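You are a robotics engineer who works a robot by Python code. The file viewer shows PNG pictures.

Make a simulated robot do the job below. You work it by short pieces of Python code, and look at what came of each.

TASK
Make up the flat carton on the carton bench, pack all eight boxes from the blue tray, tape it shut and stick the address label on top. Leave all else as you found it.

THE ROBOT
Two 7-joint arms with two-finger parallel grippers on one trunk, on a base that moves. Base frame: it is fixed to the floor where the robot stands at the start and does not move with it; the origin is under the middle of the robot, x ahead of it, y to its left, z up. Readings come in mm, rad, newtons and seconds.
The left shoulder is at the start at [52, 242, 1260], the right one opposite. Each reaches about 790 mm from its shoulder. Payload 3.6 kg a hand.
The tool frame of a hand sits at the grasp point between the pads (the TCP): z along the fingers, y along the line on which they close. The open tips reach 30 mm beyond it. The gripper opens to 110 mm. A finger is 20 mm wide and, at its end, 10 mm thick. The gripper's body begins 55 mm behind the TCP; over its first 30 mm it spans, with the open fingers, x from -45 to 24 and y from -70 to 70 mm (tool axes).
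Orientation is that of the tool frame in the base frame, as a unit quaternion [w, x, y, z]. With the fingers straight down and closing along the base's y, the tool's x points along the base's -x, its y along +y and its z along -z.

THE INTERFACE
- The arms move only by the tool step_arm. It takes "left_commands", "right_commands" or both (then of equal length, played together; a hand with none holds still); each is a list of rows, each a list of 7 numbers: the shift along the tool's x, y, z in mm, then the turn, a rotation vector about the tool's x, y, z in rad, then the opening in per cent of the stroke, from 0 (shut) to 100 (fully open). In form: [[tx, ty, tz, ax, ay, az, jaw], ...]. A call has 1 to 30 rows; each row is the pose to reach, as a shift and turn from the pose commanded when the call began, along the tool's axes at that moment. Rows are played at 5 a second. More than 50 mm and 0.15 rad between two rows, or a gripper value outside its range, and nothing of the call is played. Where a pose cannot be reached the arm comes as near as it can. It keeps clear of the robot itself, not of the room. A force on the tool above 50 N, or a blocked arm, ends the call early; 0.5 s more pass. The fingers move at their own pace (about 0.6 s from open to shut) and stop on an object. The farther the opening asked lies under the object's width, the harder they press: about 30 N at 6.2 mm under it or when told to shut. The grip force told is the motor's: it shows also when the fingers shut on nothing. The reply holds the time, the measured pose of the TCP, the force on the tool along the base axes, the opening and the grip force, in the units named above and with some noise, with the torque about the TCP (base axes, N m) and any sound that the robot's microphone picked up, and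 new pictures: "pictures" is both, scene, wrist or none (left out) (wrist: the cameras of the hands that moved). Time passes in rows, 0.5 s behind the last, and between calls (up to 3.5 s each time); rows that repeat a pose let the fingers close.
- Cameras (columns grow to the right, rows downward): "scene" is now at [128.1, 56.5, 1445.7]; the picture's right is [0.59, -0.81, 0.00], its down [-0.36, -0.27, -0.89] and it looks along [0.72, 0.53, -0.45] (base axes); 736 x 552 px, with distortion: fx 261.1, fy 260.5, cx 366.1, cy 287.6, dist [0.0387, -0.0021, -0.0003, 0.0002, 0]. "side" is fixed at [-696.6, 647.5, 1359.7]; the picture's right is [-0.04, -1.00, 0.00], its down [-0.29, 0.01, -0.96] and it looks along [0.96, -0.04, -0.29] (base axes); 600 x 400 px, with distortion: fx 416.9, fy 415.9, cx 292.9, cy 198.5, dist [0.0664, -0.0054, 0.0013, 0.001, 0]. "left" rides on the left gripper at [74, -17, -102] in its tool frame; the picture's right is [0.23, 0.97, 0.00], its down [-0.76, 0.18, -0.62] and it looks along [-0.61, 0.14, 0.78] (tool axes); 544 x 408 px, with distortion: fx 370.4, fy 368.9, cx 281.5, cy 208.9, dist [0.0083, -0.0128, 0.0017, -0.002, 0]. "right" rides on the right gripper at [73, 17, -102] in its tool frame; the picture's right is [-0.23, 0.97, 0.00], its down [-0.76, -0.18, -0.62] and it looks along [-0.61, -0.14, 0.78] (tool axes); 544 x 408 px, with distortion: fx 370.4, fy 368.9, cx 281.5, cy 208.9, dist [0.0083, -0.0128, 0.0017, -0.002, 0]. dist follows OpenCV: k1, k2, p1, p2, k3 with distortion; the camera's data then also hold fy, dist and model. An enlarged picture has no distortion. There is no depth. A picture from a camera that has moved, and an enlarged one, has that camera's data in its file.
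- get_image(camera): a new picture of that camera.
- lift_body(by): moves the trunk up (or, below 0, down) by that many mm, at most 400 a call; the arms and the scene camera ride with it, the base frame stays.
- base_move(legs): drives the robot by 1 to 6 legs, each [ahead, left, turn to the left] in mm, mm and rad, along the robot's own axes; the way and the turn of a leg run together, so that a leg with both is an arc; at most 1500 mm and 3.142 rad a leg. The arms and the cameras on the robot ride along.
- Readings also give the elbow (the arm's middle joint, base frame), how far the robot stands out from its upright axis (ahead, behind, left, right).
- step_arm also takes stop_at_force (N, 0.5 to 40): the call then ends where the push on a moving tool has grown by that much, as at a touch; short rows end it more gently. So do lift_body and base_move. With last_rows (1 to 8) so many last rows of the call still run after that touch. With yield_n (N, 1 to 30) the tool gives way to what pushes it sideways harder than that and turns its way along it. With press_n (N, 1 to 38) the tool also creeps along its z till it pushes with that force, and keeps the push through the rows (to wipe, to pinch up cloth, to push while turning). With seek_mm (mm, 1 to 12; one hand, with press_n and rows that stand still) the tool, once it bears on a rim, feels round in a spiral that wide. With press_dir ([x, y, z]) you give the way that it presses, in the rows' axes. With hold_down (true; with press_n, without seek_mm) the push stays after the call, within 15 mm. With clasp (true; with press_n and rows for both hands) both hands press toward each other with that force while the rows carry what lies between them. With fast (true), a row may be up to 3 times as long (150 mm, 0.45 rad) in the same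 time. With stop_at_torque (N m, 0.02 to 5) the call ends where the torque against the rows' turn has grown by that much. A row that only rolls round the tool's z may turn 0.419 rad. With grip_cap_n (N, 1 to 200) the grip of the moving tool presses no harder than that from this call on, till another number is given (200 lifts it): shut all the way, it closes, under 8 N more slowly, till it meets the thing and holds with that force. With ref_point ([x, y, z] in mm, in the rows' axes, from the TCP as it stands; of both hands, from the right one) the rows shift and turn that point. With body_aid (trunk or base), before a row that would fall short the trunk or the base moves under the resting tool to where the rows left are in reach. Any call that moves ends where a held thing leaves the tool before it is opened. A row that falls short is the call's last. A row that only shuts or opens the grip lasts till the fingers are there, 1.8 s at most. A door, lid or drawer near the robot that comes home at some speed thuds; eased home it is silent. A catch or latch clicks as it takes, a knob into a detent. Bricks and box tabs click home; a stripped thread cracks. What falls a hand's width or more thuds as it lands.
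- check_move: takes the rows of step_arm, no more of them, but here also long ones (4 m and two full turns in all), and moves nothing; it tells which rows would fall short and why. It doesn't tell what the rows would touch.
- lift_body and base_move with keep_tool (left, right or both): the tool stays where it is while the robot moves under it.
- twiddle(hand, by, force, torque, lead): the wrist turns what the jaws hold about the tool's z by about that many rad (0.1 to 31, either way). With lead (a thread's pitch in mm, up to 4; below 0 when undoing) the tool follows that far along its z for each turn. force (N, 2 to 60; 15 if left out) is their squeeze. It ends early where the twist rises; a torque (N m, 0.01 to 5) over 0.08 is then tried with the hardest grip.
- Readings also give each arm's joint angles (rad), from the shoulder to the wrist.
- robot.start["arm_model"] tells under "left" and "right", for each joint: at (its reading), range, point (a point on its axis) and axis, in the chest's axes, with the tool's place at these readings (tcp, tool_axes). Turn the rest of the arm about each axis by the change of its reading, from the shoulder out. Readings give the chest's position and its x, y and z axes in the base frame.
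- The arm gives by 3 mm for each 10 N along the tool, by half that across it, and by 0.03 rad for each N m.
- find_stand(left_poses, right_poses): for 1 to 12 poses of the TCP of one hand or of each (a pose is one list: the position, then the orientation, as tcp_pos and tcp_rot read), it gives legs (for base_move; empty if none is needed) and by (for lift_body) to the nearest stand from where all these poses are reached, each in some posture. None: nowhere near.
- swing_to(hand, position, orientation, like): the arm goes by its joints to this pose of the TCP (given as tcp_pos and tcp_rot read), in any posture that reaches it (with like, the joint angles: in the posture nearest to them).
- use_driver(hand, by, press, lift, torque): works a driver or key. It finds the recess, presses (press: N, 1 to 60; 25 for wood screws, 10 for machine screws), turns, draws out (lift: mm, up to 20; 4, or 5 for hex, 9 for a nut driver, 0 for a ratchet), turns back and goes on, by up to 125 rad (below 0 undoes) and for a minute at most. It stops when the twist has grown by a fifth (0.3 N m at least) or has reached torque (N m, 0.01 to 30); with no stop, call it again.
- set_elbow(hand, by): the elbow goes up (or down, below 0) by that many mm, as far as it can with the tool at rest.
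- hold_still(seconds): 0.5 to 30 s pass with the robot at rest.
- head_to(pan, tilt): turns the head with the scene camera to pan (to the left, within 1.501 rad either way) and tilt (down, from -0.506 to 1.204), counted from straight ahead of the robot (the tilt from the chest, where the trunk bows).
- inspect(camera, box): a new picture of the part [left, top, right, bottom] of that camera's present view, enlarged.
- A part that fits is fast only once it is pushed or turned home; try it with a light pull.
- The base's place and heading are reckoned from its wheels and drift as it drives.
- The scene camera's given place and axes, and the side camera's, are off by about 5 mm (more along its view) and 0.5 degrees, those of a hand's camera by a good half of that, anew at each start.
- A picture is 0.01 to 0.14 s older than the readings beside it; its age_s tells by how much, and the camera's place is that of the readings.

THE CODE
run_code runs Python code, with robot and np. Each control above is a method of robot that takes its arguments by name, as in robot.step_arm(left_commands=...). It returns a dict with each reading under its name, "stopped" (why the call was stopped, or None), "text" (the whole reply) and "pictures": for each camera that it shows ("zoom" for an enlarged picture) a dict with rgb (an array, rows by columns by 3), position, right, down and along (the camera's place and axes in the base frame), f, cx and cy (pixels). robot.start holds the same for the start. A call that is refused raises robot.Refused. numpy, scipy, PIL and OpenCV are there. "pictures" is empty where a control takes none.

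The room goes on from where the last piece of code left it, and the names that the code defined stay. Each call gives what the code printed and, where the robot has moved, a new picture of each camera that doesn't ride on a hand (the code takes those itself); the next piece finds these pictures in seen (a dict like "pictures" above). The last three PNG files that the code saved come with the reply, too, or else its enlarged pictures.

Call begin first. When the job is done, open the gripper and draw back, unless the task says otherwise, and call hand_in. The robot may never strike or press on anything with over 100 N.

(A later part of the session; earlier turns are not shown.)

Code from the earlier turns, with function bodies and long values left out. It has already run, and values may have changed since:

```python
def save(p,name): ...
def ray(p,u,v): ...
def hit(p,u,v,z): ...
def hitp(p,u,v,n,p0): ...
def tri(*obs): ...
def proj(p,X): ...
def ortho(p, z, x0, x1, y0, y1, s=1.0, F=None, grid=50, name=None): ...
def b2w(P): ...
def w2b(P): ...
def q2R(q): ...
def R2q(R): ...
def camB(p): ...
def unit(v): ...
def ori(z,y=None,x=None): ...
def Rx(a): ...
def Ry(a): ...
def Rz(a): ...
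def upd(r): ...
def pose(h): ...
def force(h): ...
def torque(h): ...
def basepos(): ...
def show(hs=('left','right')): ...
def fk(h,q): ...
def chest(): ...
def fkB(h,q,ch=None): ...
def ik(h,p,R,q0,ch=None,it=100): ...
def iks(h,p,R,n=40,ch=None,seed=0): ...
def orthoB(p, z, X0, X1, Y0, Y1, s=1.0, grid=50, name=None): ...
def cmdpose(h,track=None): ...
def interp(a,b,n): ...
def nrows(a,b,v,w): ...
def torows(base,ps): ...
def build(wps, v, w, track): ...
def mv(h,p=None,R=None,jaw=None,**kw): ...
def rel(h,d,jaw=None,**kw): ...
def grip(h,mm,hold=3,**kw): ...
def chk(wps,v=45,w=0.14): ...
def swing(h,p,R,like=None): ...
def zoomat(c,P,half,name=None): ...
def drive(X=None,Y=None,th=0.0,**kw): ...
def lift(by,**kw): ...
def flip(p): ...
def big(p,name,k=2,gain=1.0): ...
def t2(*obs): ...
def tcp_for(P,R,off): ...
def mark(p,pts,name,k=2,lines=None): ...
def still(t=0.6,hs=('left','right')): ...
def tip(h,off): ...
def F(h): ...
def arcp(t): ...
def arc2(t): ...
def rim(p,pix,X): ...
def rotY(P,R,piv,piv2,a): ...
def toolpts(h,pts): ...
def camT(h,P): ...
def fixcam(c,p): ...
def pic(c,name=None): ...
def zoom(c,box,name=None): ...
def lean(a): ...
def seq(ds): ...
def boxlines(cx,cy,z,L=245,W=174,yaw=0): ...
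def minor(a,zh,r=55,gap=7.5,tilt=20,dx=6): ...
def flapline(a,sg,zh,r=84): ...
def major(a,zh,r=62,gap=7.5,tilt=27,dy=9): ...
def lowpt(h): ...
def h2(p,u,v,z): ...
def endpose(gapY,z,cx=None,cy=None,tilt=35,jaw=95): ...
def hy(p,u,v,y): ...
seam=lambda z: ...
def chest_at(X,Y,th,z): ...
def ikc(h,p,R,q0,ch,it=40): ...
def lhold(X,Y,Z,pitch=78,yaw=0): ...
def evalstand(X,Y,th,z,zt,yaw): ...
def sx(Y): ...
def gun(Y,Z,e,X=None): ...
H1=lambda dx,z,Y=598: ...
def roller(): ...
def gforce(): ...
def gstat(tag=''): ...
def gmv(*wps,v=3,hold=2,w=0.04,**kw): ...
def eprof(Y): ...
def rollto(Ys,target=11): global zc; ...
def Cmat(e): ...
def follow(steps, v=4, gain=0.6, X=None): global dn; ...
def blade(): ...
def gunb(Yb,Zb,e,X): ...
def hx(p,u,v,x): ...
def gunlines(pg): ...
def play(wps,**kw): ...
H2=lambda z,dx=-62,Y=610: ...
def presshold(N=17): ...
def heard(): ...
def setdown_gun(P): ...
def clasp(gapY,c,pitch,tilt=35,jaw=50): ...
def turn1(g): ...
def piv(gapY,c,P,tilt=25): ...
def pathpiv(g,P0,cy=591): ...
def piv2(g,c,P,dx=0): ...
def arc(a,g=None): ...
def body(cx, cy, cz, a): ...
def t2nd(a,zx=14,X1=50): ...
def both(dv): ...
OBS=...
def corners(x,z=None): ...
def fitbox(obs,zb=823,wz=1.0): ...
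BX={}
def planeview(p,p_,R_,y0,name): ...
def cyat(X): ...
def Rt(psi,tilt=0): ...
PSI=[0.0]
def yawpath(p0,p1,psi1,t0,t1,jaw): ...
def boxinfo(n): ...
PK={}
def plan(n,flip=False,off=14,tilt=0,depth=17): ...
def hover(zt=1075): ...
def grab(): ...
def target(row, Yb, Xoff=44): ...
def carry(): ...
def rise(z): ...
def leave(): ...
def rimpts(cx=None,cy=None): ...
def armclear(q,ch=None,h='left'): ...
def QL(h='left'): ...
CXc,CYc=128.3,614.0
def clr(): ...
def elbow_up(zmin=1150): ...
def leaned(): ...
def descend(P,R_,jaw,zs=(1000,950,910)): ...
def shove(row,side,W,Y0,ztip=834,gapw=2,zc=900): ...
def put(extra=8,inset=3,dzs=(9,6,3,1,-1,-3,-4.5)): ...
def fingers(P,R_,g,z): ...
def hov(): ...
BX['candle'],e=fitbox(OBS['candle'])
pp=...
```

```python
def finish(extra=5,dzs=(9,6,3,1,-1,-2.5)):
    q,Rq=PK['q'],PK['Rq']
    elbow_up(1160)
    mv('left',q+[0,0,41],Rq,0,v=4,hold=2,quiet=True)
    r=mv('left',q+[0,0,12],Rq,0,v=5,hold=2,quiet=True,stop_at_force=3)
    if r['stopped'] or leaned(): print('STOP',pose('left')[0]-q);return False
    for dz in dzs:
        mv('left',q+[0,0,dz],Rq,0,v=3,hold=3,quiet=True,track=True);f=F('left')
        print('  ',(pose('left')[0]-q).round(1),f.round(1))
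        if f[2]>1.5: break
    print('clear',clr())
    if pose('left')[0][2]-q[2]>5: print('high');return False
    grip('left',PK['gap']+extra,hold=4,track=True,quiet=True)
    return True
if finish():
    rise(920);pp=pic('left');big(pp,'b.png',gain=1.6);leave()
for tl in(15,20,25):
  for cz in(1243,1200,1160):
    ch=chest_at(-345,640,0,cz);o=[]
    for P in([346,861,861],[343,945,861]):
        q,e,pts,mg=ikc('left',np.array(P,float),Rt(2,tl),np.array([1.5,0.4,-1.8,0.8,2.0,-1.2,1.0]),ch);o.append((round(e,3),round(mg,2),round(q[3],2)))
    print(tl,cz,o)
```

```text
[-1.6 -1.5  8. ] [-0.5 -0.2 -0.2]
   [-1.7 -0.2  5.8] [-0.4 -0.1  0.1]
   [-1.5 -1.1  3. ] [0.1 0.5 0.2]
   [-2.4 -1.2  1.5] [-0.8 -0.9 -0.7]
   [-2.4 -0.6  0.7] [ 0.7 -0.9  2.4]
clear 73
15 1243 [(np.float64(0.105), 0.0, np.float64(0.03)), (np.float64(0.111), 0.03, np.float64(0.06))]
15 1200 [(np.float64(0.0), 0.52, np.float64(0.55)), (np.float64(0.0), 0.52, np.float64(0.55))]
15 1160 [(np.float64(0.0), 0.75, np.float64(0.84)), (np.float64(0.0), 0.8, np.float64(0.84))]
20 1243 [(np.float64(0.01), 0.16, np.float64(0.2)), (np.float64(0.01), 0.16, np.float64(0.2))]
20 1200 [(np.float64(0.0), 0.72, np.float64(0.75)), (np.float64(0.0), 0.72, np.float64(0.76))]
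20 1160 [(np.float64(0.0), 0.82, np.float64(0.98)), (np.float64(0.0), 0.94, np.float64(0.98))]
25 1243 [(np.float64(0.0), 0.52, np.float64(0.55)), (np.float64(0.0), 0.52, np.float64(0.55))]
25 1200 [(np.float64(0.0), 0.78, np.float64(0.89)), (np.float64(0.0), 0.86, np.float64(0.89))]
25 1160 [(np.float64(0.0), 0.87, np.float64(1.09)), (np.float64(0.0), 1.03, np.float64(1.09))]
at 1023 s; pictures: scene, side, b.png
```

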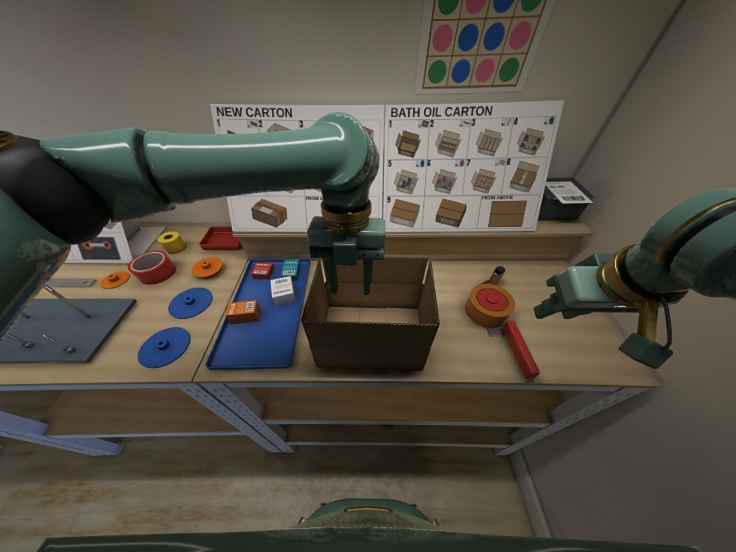

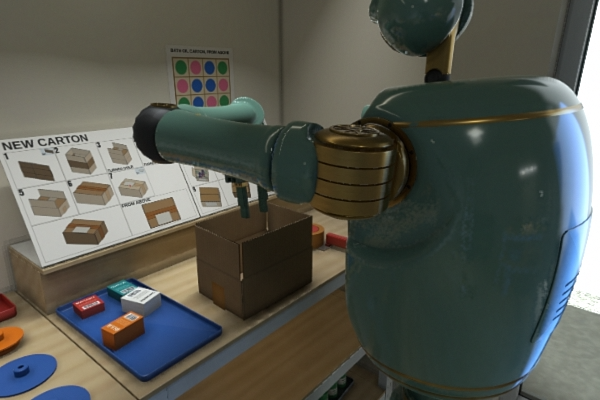

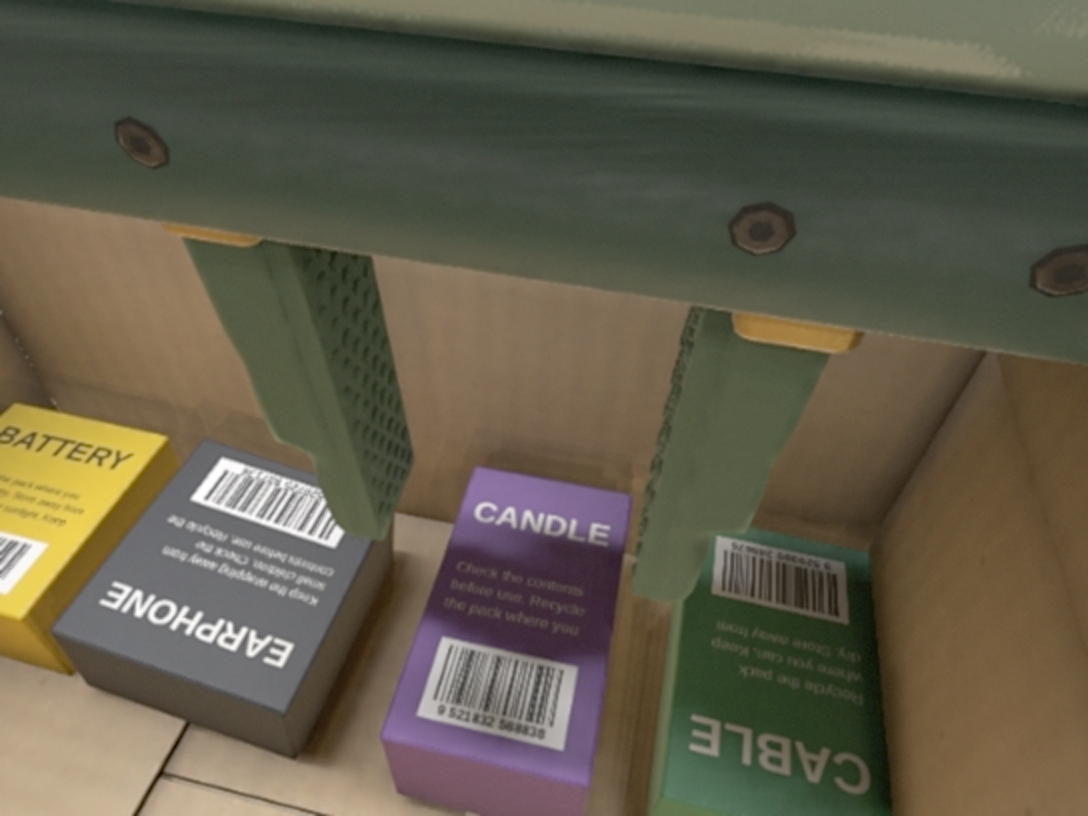

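```python
p0=pose('left')[0]
play({'left':yawpath(p0,[125,630,1120],0,7,-12,100)},v=25,w=0.14,hold=1,quiet=True)
mv('left',[125,630,1120],Rt(0,-12),100,v=10,hold=2)
pE=pic('left');mark(pE,None,'b.png',lines=[boxlines(CXc,CYc,1008,241,171,0),boxlines(CXc,CYc,826,238,168,0)])
mv('left',[170,880,1080],Rt(0,5),60,v=25,quiet=True)
lift(-80)
plan('chalk',off=5,tilt=9);print(PK['p'])
chk({'left':[(PK['p']+[0,0,48],PK['R'],50),(PK['p'],PK['R'],50)]})
```

```text
L p [ 124.8  628.7 1119.6] z [-0.2  -0.   -0.98] y [ 0.  1. -0.] F [-0.1 -0.6 -0.1] T [ 0.01 -0.04 -0.04] gap 109.5 gf 0.0 elb [   1.  866. 1336.] q [ 1.99  0.1  -1.87  1.25  2.73 -1.86  1.64]
left joints allow a turn about the tool's z of: [5.411, -1.396]
chest [-292.92  620.44 1164.7 ] None
[342.43 860.23 859.69]
every row is in reach
at 1034 s; pictures: scene, side, b.png
```

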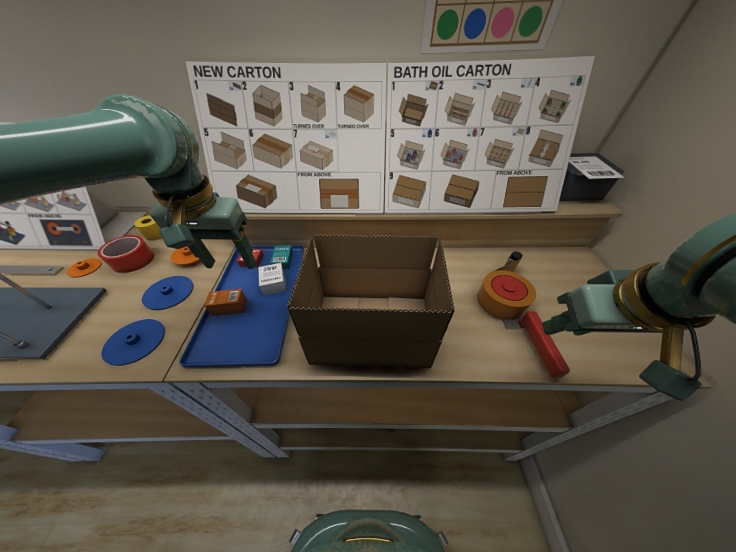

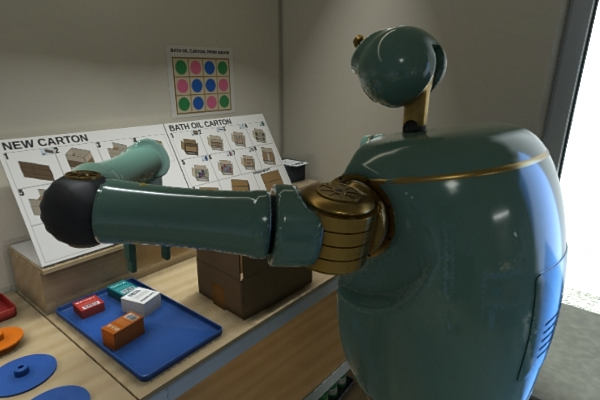

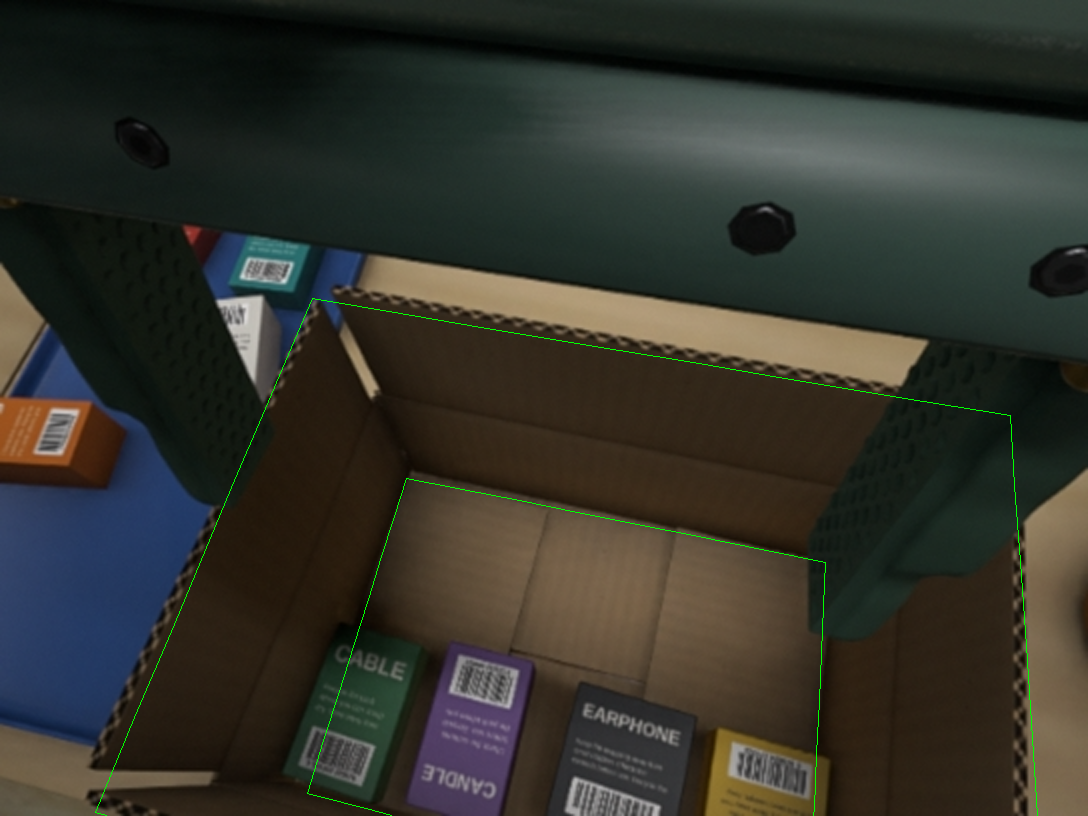

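```python
for nm,uv in dict(farL=(334,290),farR=(895,389),leftF=(317,300),leftN=(93,767),nearL=(92,796),rightF=(1018,530),rightN=(1022,810)).items(): print(nm,h2(pE,*uv,1008).round(1))
print(h2(pE,412,471,826),h2(pE,678,528,826),h2(pE,548,507,826))
for uv in((341,624),(424,644),(452,642),(533,662),(581,683),(696,716),(718,729)): print(h2(pE,*uv,854).round(1),end=' ')
PSI[0]=0
def hover(zt=1075):
    p0=cmdpose('left',None)[0];p=PK['p'];zt=min(zt,p0[2]) if p0[1]>840 else zt
    w=yawpath(p0,[min(p[0],200),p[1],zt],PK['psi'],0,PK['tilt'],PK['jaw'])
    if p[0]>300: w+=[(p+[-35,0,75],PK['R'],PK['jaw'])]
    play({'left':w+[(p+[-8*(p[0]>300),0,48],PK['R'],PK['jaw'])]},v=25,w=0.14,hold=2)
    return pic('left')
pp=hov()
```

```text
farL [ 218.8  727.5 1008. ]
farR [ 216.5  528.8 1008. ]
leftF [ 213.3  732.2 1008. ]
leftN [  52.8  740.2 1008. ]
nearL [  46.2  737.1 1008. ]
rightF [ 174.7  493.4 1008. ]
rightN [  97.9  497.  1008. ]
[217.06 730.65 826.  ] [214.82 574.32 826.  ] [211.87 647.71 826.  ]
[121.3 734.1 854. ] [121.1 690.5 854. ] [125.  677.3 854. ] [124.4 636.4 854. ] [120.1 612.  854. ] [117.5 557.4 854. ] [114.1 547.  854. ] L p [334.1 861.  906. ] z [ 0.16  0.01 -0.99] y [-0.06  1.   -0.  ] F [-0.4 -0.1  0. ] T [0.02 0.01 0.  ] gap 58.3 gf 0.0 elb [  26.  942. 1130.] q [ 1.63  0.33 -1.59  0.72  1.94 -1.57  0.92]
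left joints allow a turn about the tool's z of: [3.84, -2.094]
at 1036 s; pictures: scene, side, a.png
```

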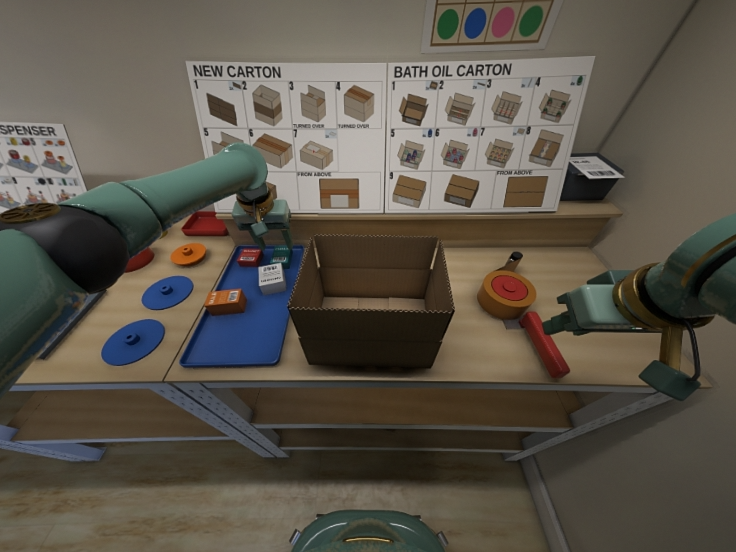

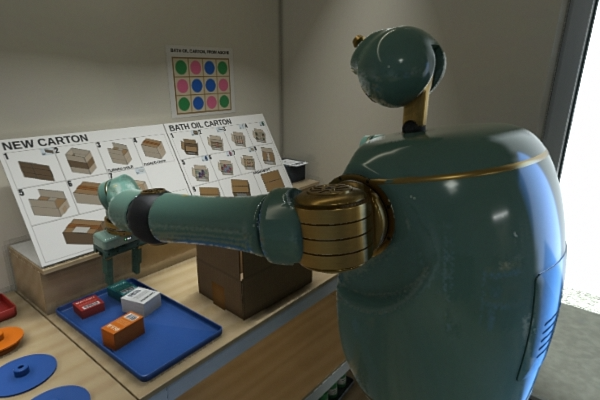

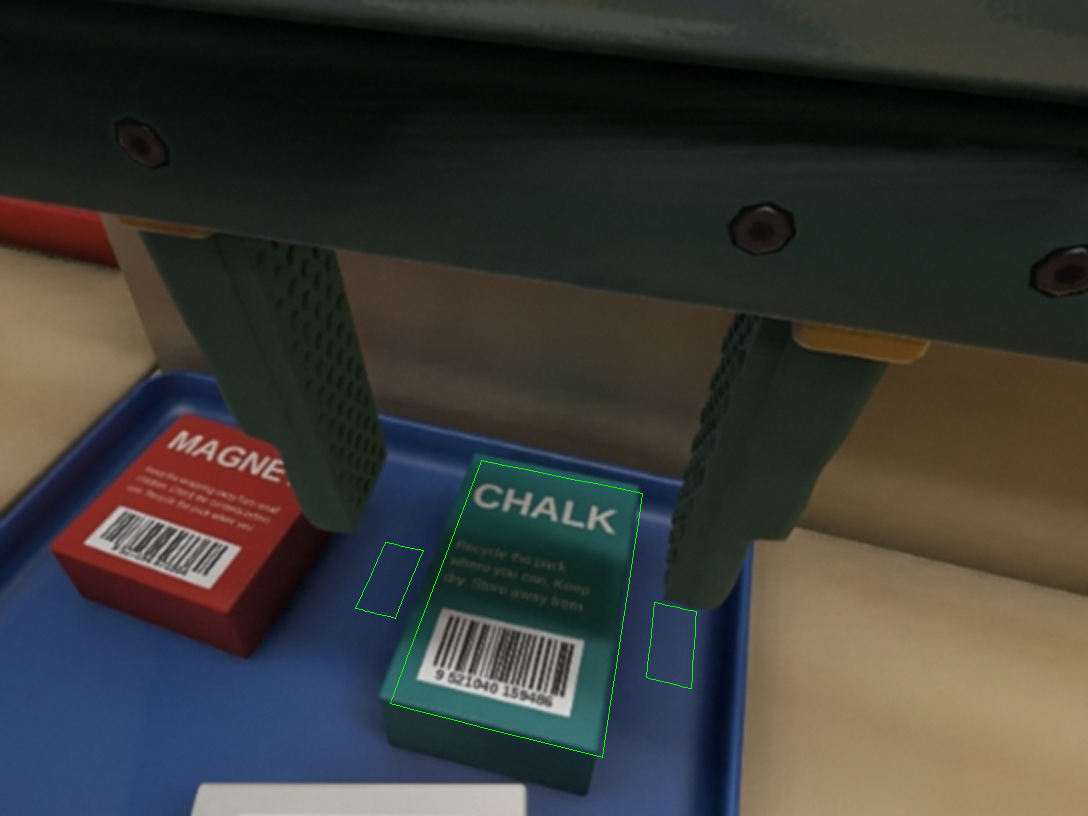

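```python
CXc,CYc=131.5,615.9
def cyat(X): return CYc-(X-CXc)*0.047
PK['p']=PK['p']+[0,1.5,0]
if grab():
    mv('left',[230,870,960],PK['R'],0,v=18,hold=1,quiet=True)
    lift(80)
    target(1,42,Xoff=44);pp=carry()
```

```text
at [-0.8  0.5  1.9] None [-0.1  0.1 -0.6]
gap 44.7 W 44.9 [ 1.5 -0.3  1. ]
chest [-313.85  620.83 1242.4 ] None
TCP [166.1 656.2 864.4] margins: camera 4.5 back 14.0 box 4.4 side 7.1
L p [ 164.   656.4 1066.5] z [ 0.15 -0.   -0.99] y [0.03 1.   0.  ] F [-0.6  0.  -0.4] T [-0.03  0.   -0.03] gap 44.7 gf 14.3 elb [  10.  919. 1260.] q [ 1.74  0.27 -1.61  1.5   2.06 -1.81  1.76]
left joints allow a turn about the tool's z of: [5.236, -1.92]
at 1050 s; pictures: scene, side, a.png
```

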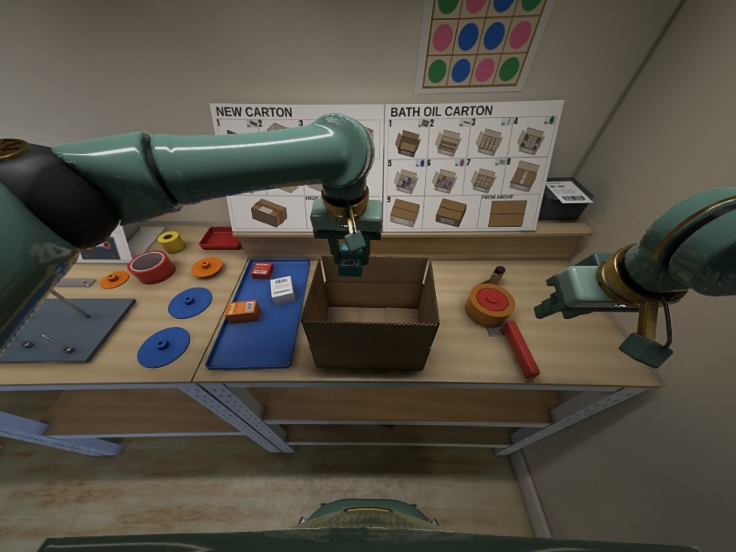

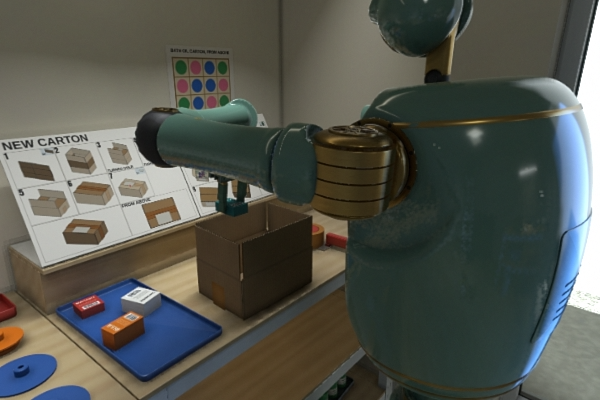

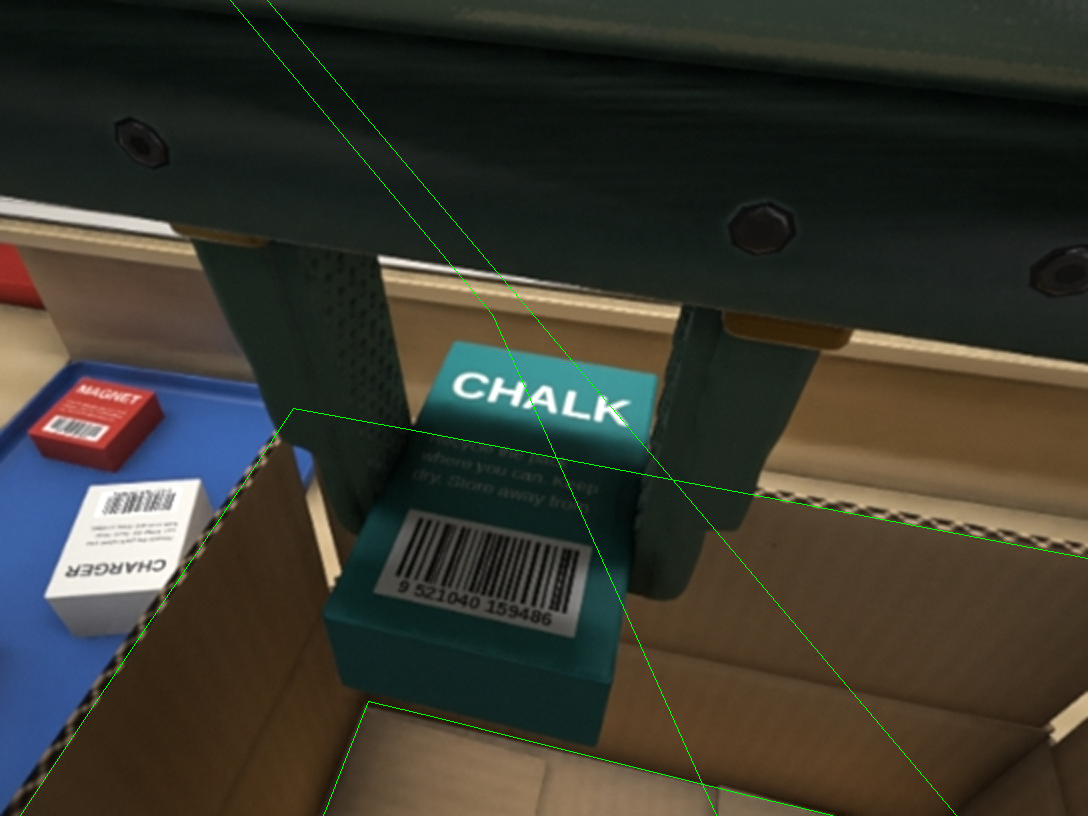

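```python
PK['q']=PK['q']+[1,0,0]
def place(extra=8):
    q,Rq=PK['q'],PK['Rq']
    mv('left',np.r_[q[:2],q[2]+200],Rq,0,v=10,hold=2,quiet=True);elbow_up(1230)
    return descend(q+[0,0,42],Rq,0,zs=(1010,950)) and finish(extra)
if place():
    rise(900);pp=pic('left');big(pp,'b.png',gain=1.6)
    if shove(1,1,44.8,42,ztip=833,zc=900): leave()
```

```text
z 1010 elbow 1218 1218 clear 195 | z 950 elbow 1181 1181 clear 141 | end [-0.6 -0.8  0.4] clear 102 None False
   [-0.1 -1.8  9.2] [-0.4  0.  -0.9]
   [ 0.3 -0.9  4.5] [-0.2 -0.1 -1.3]
   [ 0.4 -1.3  3.2] [-0.5 -0.2  0. ]
   [0.3 0.  1.8] [ 0.7 -0.9 -0.8]
   [ 0.6 -0.   0.8] [1.8 0.  2. ]
clear 65
end [ 0.2 -1.2 -2.3] clear 81 None False
pushed [-0.8  0.3  0.3] None [ 0.1 -0.4  0.2] clear 71
at 1080 s; pictures: scene, side, b.png, a.png
```

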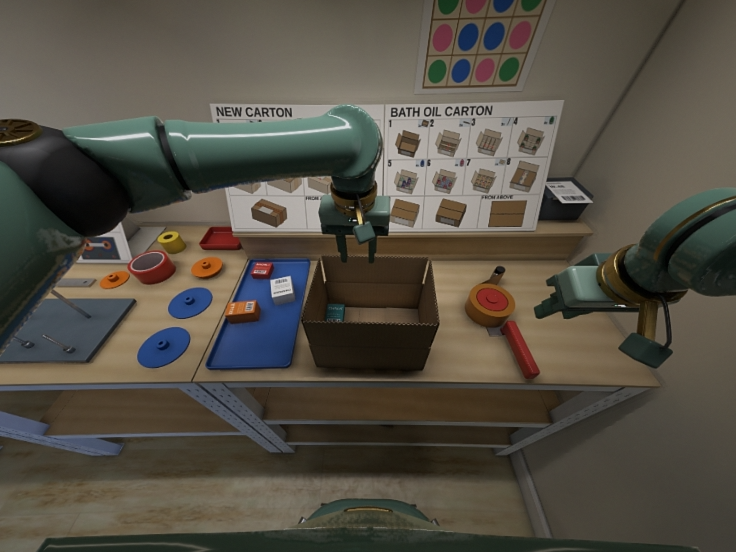

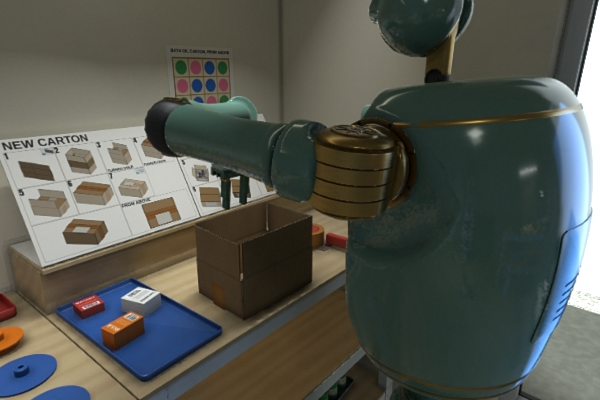

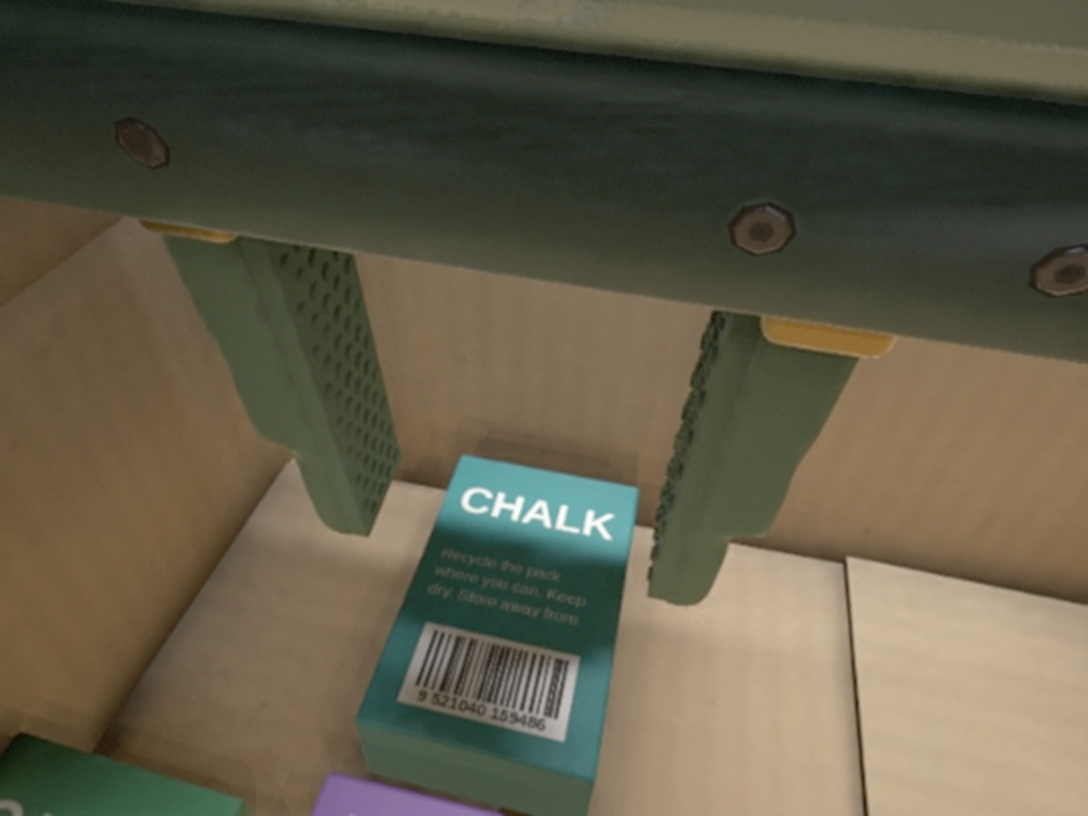

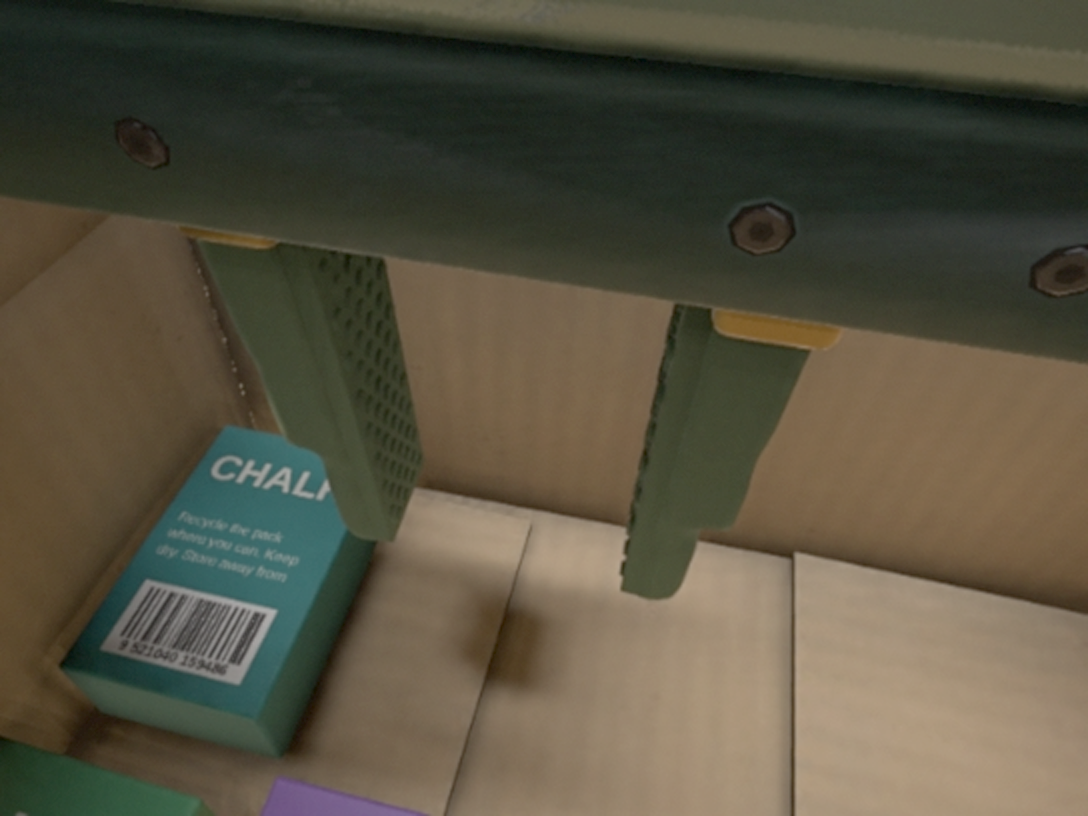

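```python
mv('left',[170,880,1080],Rt(0,5),60,v=25,quiet=True)
lift(-80)
plan('magnet',off=3,tilt=9);PK['jaw']=(PK['W']+10)/1.1;PSI[0]=0
pp=hov()
```

```text
chest [-293.27  620.53 1166.7 ] None
L p [331.5 945.8 907.3] z [ 0.16 -0.   -0.99] y [ 0.03  1.   -0.  ] F [-0.4 -0.4 -0.5] T [0.   0.   0.02] gap 59.4 gf 0.0 elb [  12.  975. 1120.] q [ 1.59  0.46 -1.46  0.67  1.9  -1.59  0.65]
left joints allow a turn about the tool's z of: [3.665, -2.443]
at 1087 s; pictures: scene, side, a.png
```

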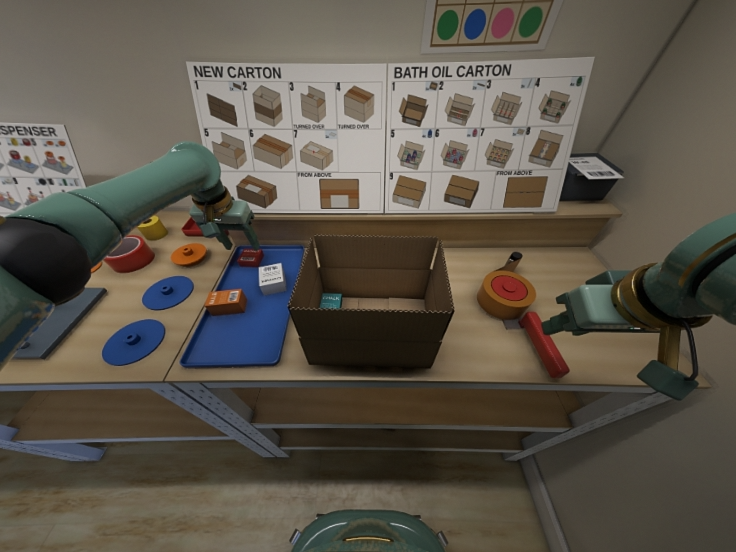

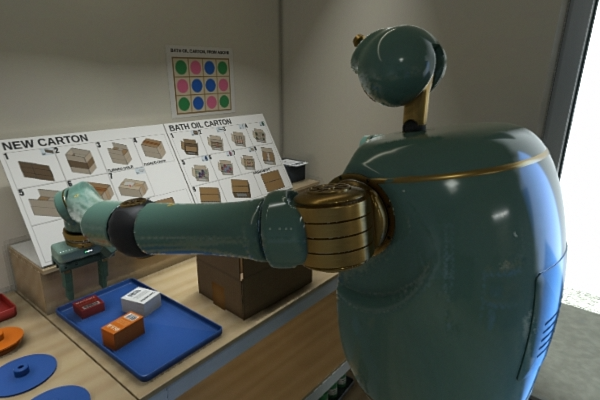

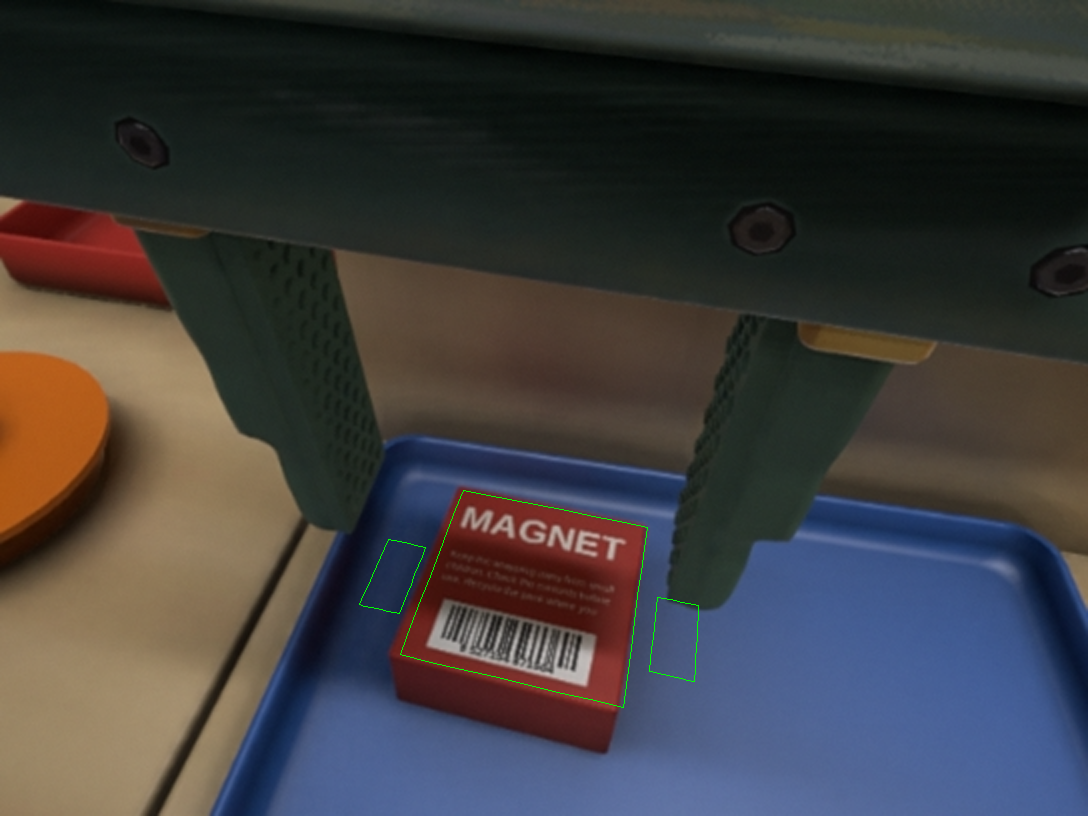

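```python
PK['p']=PK['p']+[0,1.5,0]
if grab():
    mv('left',[230,900,960],PK['R'],0,v=18,hold=1,quiet=True)
    lift(80)
    target(1,-42,Xoff=47);pp=carry()
    if place():
        rise(900);pp=pic('left');big(pp,'b.png',gain=1.6)
        if shove(1,-1,PK['gap'],42,ztip=834,zc=900): leave()
```

```text
at [ 0.8 -0.6  1.6] None [-0.6 -0.2  0.2]
gap 49.3 W 49.2 [-0.9  0.4  1.8]
chest [-315.45  619.76 1242.2 ] None
TCP [172.8 571.9 864.2] margins: camera 11.1 back 7.3 box 12.6 side 6.9
L p [ 173.8  571.8 1066.3] z [ 0.16 -0.01 -0.99] y [0.03 1.   0.  ] F [-0.1  0.1 -0.7] T [ 0.01 -0.03  0.01] gap 49.3 gf 12.3 elb [  15.  832. 1246.] q [ 1.69 -0.01 -1.54  1.21  2.02 -1.87  1.77]
left joints allow a turn about the tool's z of: [4.887, -1.745]
z 1010 elbow 1211 1211 clear 198 | z 950 elbow 1176 1176 clear 150 | end [ 1.5  3.1 -1.3] clear 113 None False
   [0.4 0.5 9.4] [ 0.5  1.4 -0.7]
   [-1.1 -0.5  6.4] [ 0.9  0.2 -0.6]
   [-0.1 -0.5  2.9] [ 0.5  0.1 -0.7]
   [-0.3 -0.7  2. ] [ 0.1  0.6 -0.4]
   [0.5 0.9 0.7] [ 0.6 -0.4  0.5]
   [0.7 0.9 0.6] [1.2 0.7 4.6]
clear 87
end [-1.5  0.3 -0.8] clear 75 None False
pushed [ 0.1 -0.1 -0.5] None [-0.5 -0.8 -0.8] clear 82
at 1134 s; pictures: scene, side, b.png, a.png
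```

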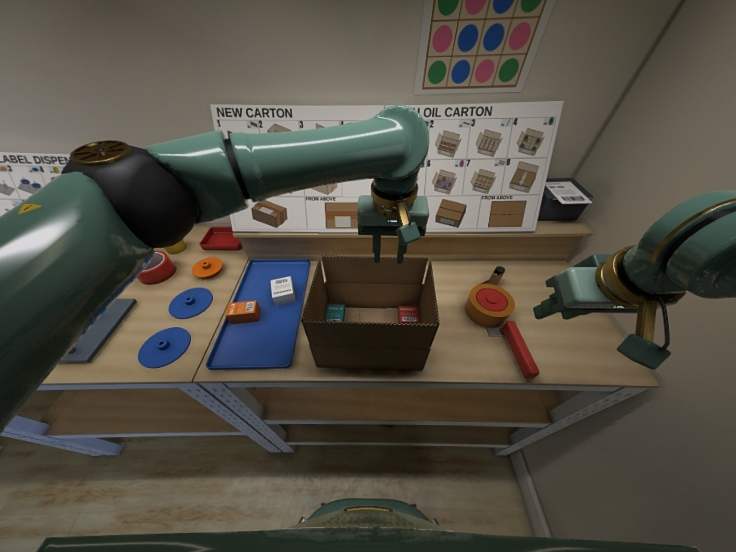

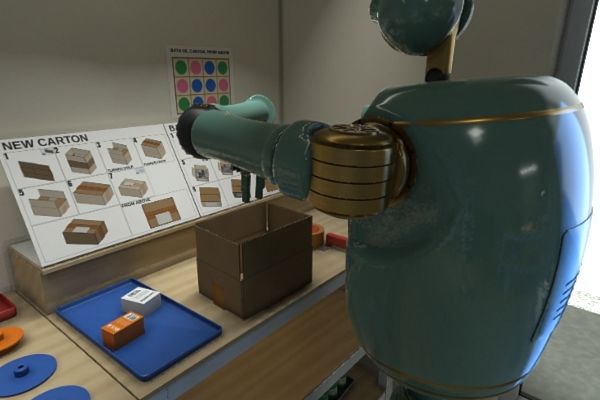

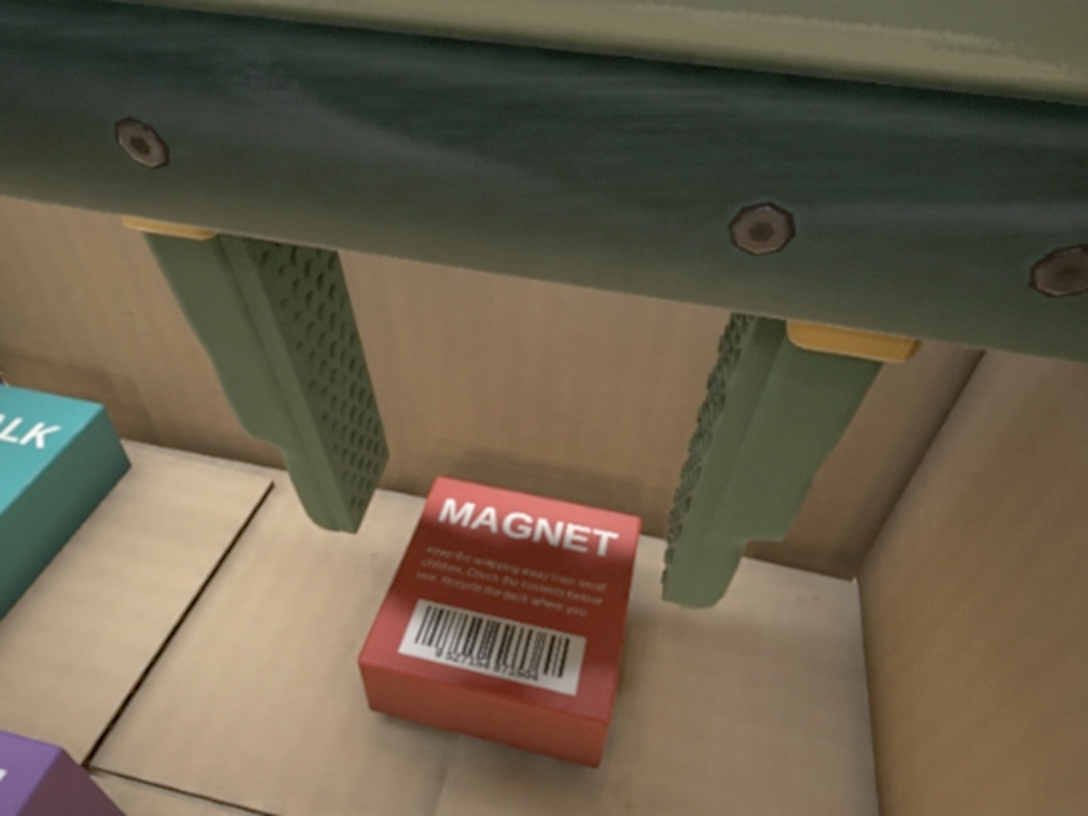

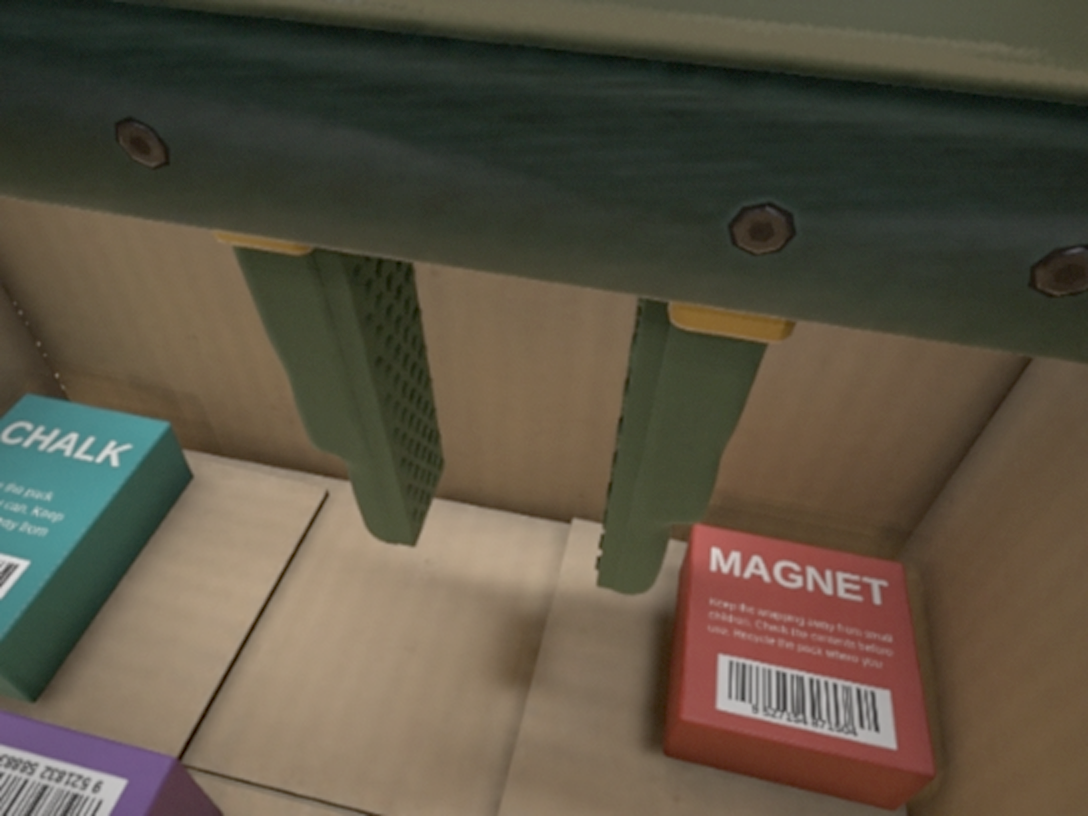

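```python
plan('charger',off=5,tilt=7,depth=14);PSI[0]=-2
chk({'left':[([200,860,1075],PK['R'],50),(PK['p'],PK['R'],50)]})
pp=hov()
```

```text
every row is in reach
L p [256.8 861.1 917.5] z [ 0.11  0.04 -0.99] y [-0.3   0.95  0.01] F [ 0.2  0.4 -0.4] T [-0.03  0.02  0.01] gap 70.3 gf 0.0 elb [ -17.  982. 1168.] q [ 1.43  0.48 -1.59  1.04  1.79 -1.52  1.34]
left joints allow a turn about the tool's z of: [4.363, -1.745]
at 1139 s; pictures: scene, side, a.png
```

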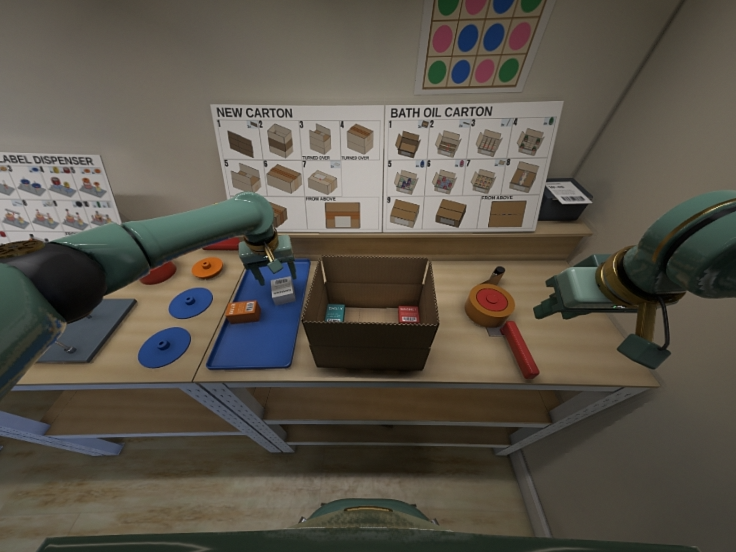

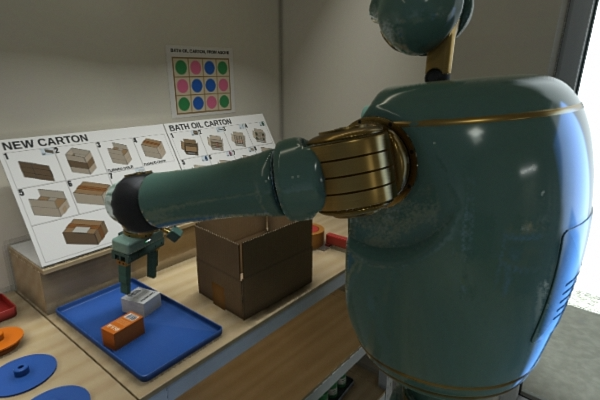

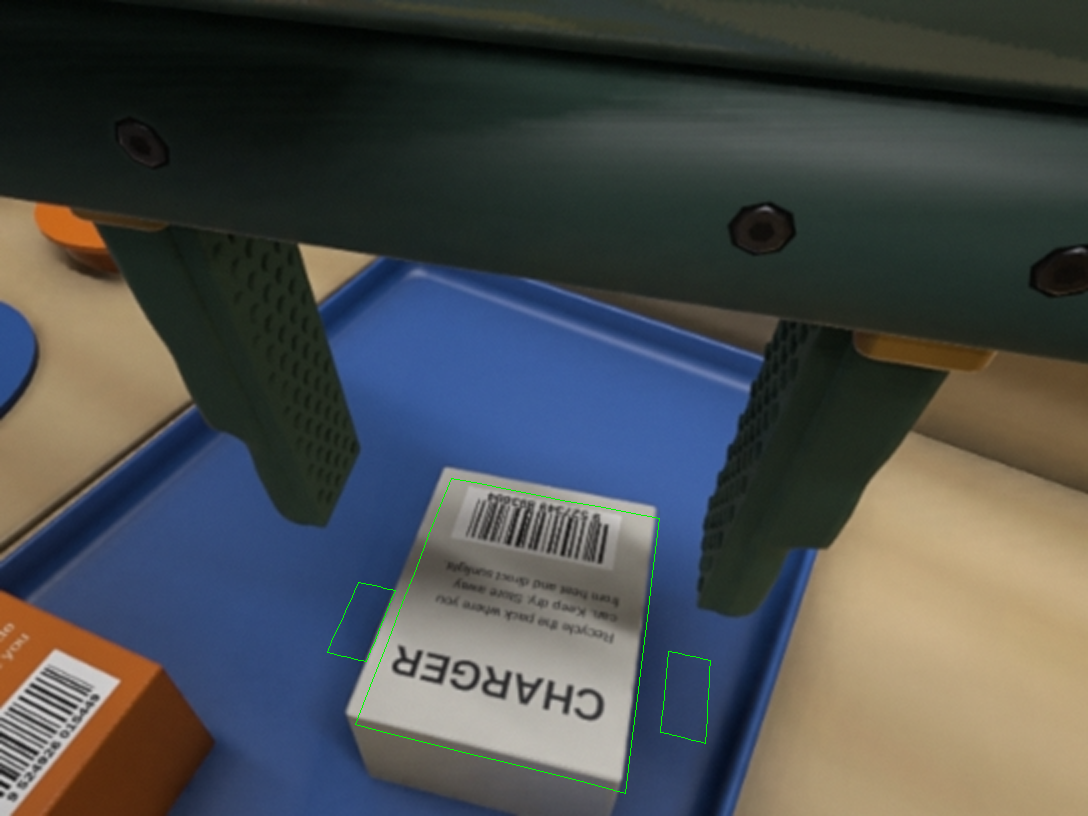

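```python
OBS['charger'].append((pp,[(445,467),(656,507),(621,780),(347,712)],{}))
BX['charger'],e=fitbox(OBS['charger']);print(BX['charger'].round(1),e)
plan('charger',off=5,tilt=7,depth=15)
if grab():
    target(1,-26.5,Xoff=44);pp=carry()
    if place(extra=6):
        rise(920);pp=pic('left');big(pp,'b.png',gain=1.4);leave()
```

```text
[261.2 863.6  17.5  65.5  54.8 858.9 822.1] 1.801844020369587
at [-0.7  0.4 -1.6] None [0.4 0.4 0.1]
gap 54.1 W 54.8 [-0.2 -0.3  0. ]
TCP [167.5 587.6 876.6] margins: camera 9.2 back 10.4 box 7.3 side 22.4
L p [ 167.6  587.1 1080.6] z [ 0.13 -0.   -0.99] y [0.04 1.   0.  ] F [-0.1 -0.6 -1.5] T [-0.02  0.02  0.  ] gap 54.1 gf 14.0 elb [  13.  844. 1266.] q [ 1.76  0.04 -1.61  1.25  2.12 -1.84  1.75]
left joints allow a turn about the tool's z of: [5.061, -1.745]
z 1010 elbow 1227 1227 clear 206 | z 950 elbow 1188 1188 clear 149 | end [ 0.3 -1.8  1.4] clear 124 None False
   [-1.7 -0.2  8.2] [-0.3 -0.8  0. ]
   [-0.9 -0.8  6.5] [-0.2 -0.2 -0.9]
   [-0.9  0.2  1.7] [ 0.6 -0.  -0.9]
   [-1.3  0.1  1.7] [ 0.5 -0.6 -0.7]
   [-0.8 -0.1  1.5] [1.3 0.5 3.4]
clear 93
at 1171 s; pictures: scene, side, a.png, b.png
```

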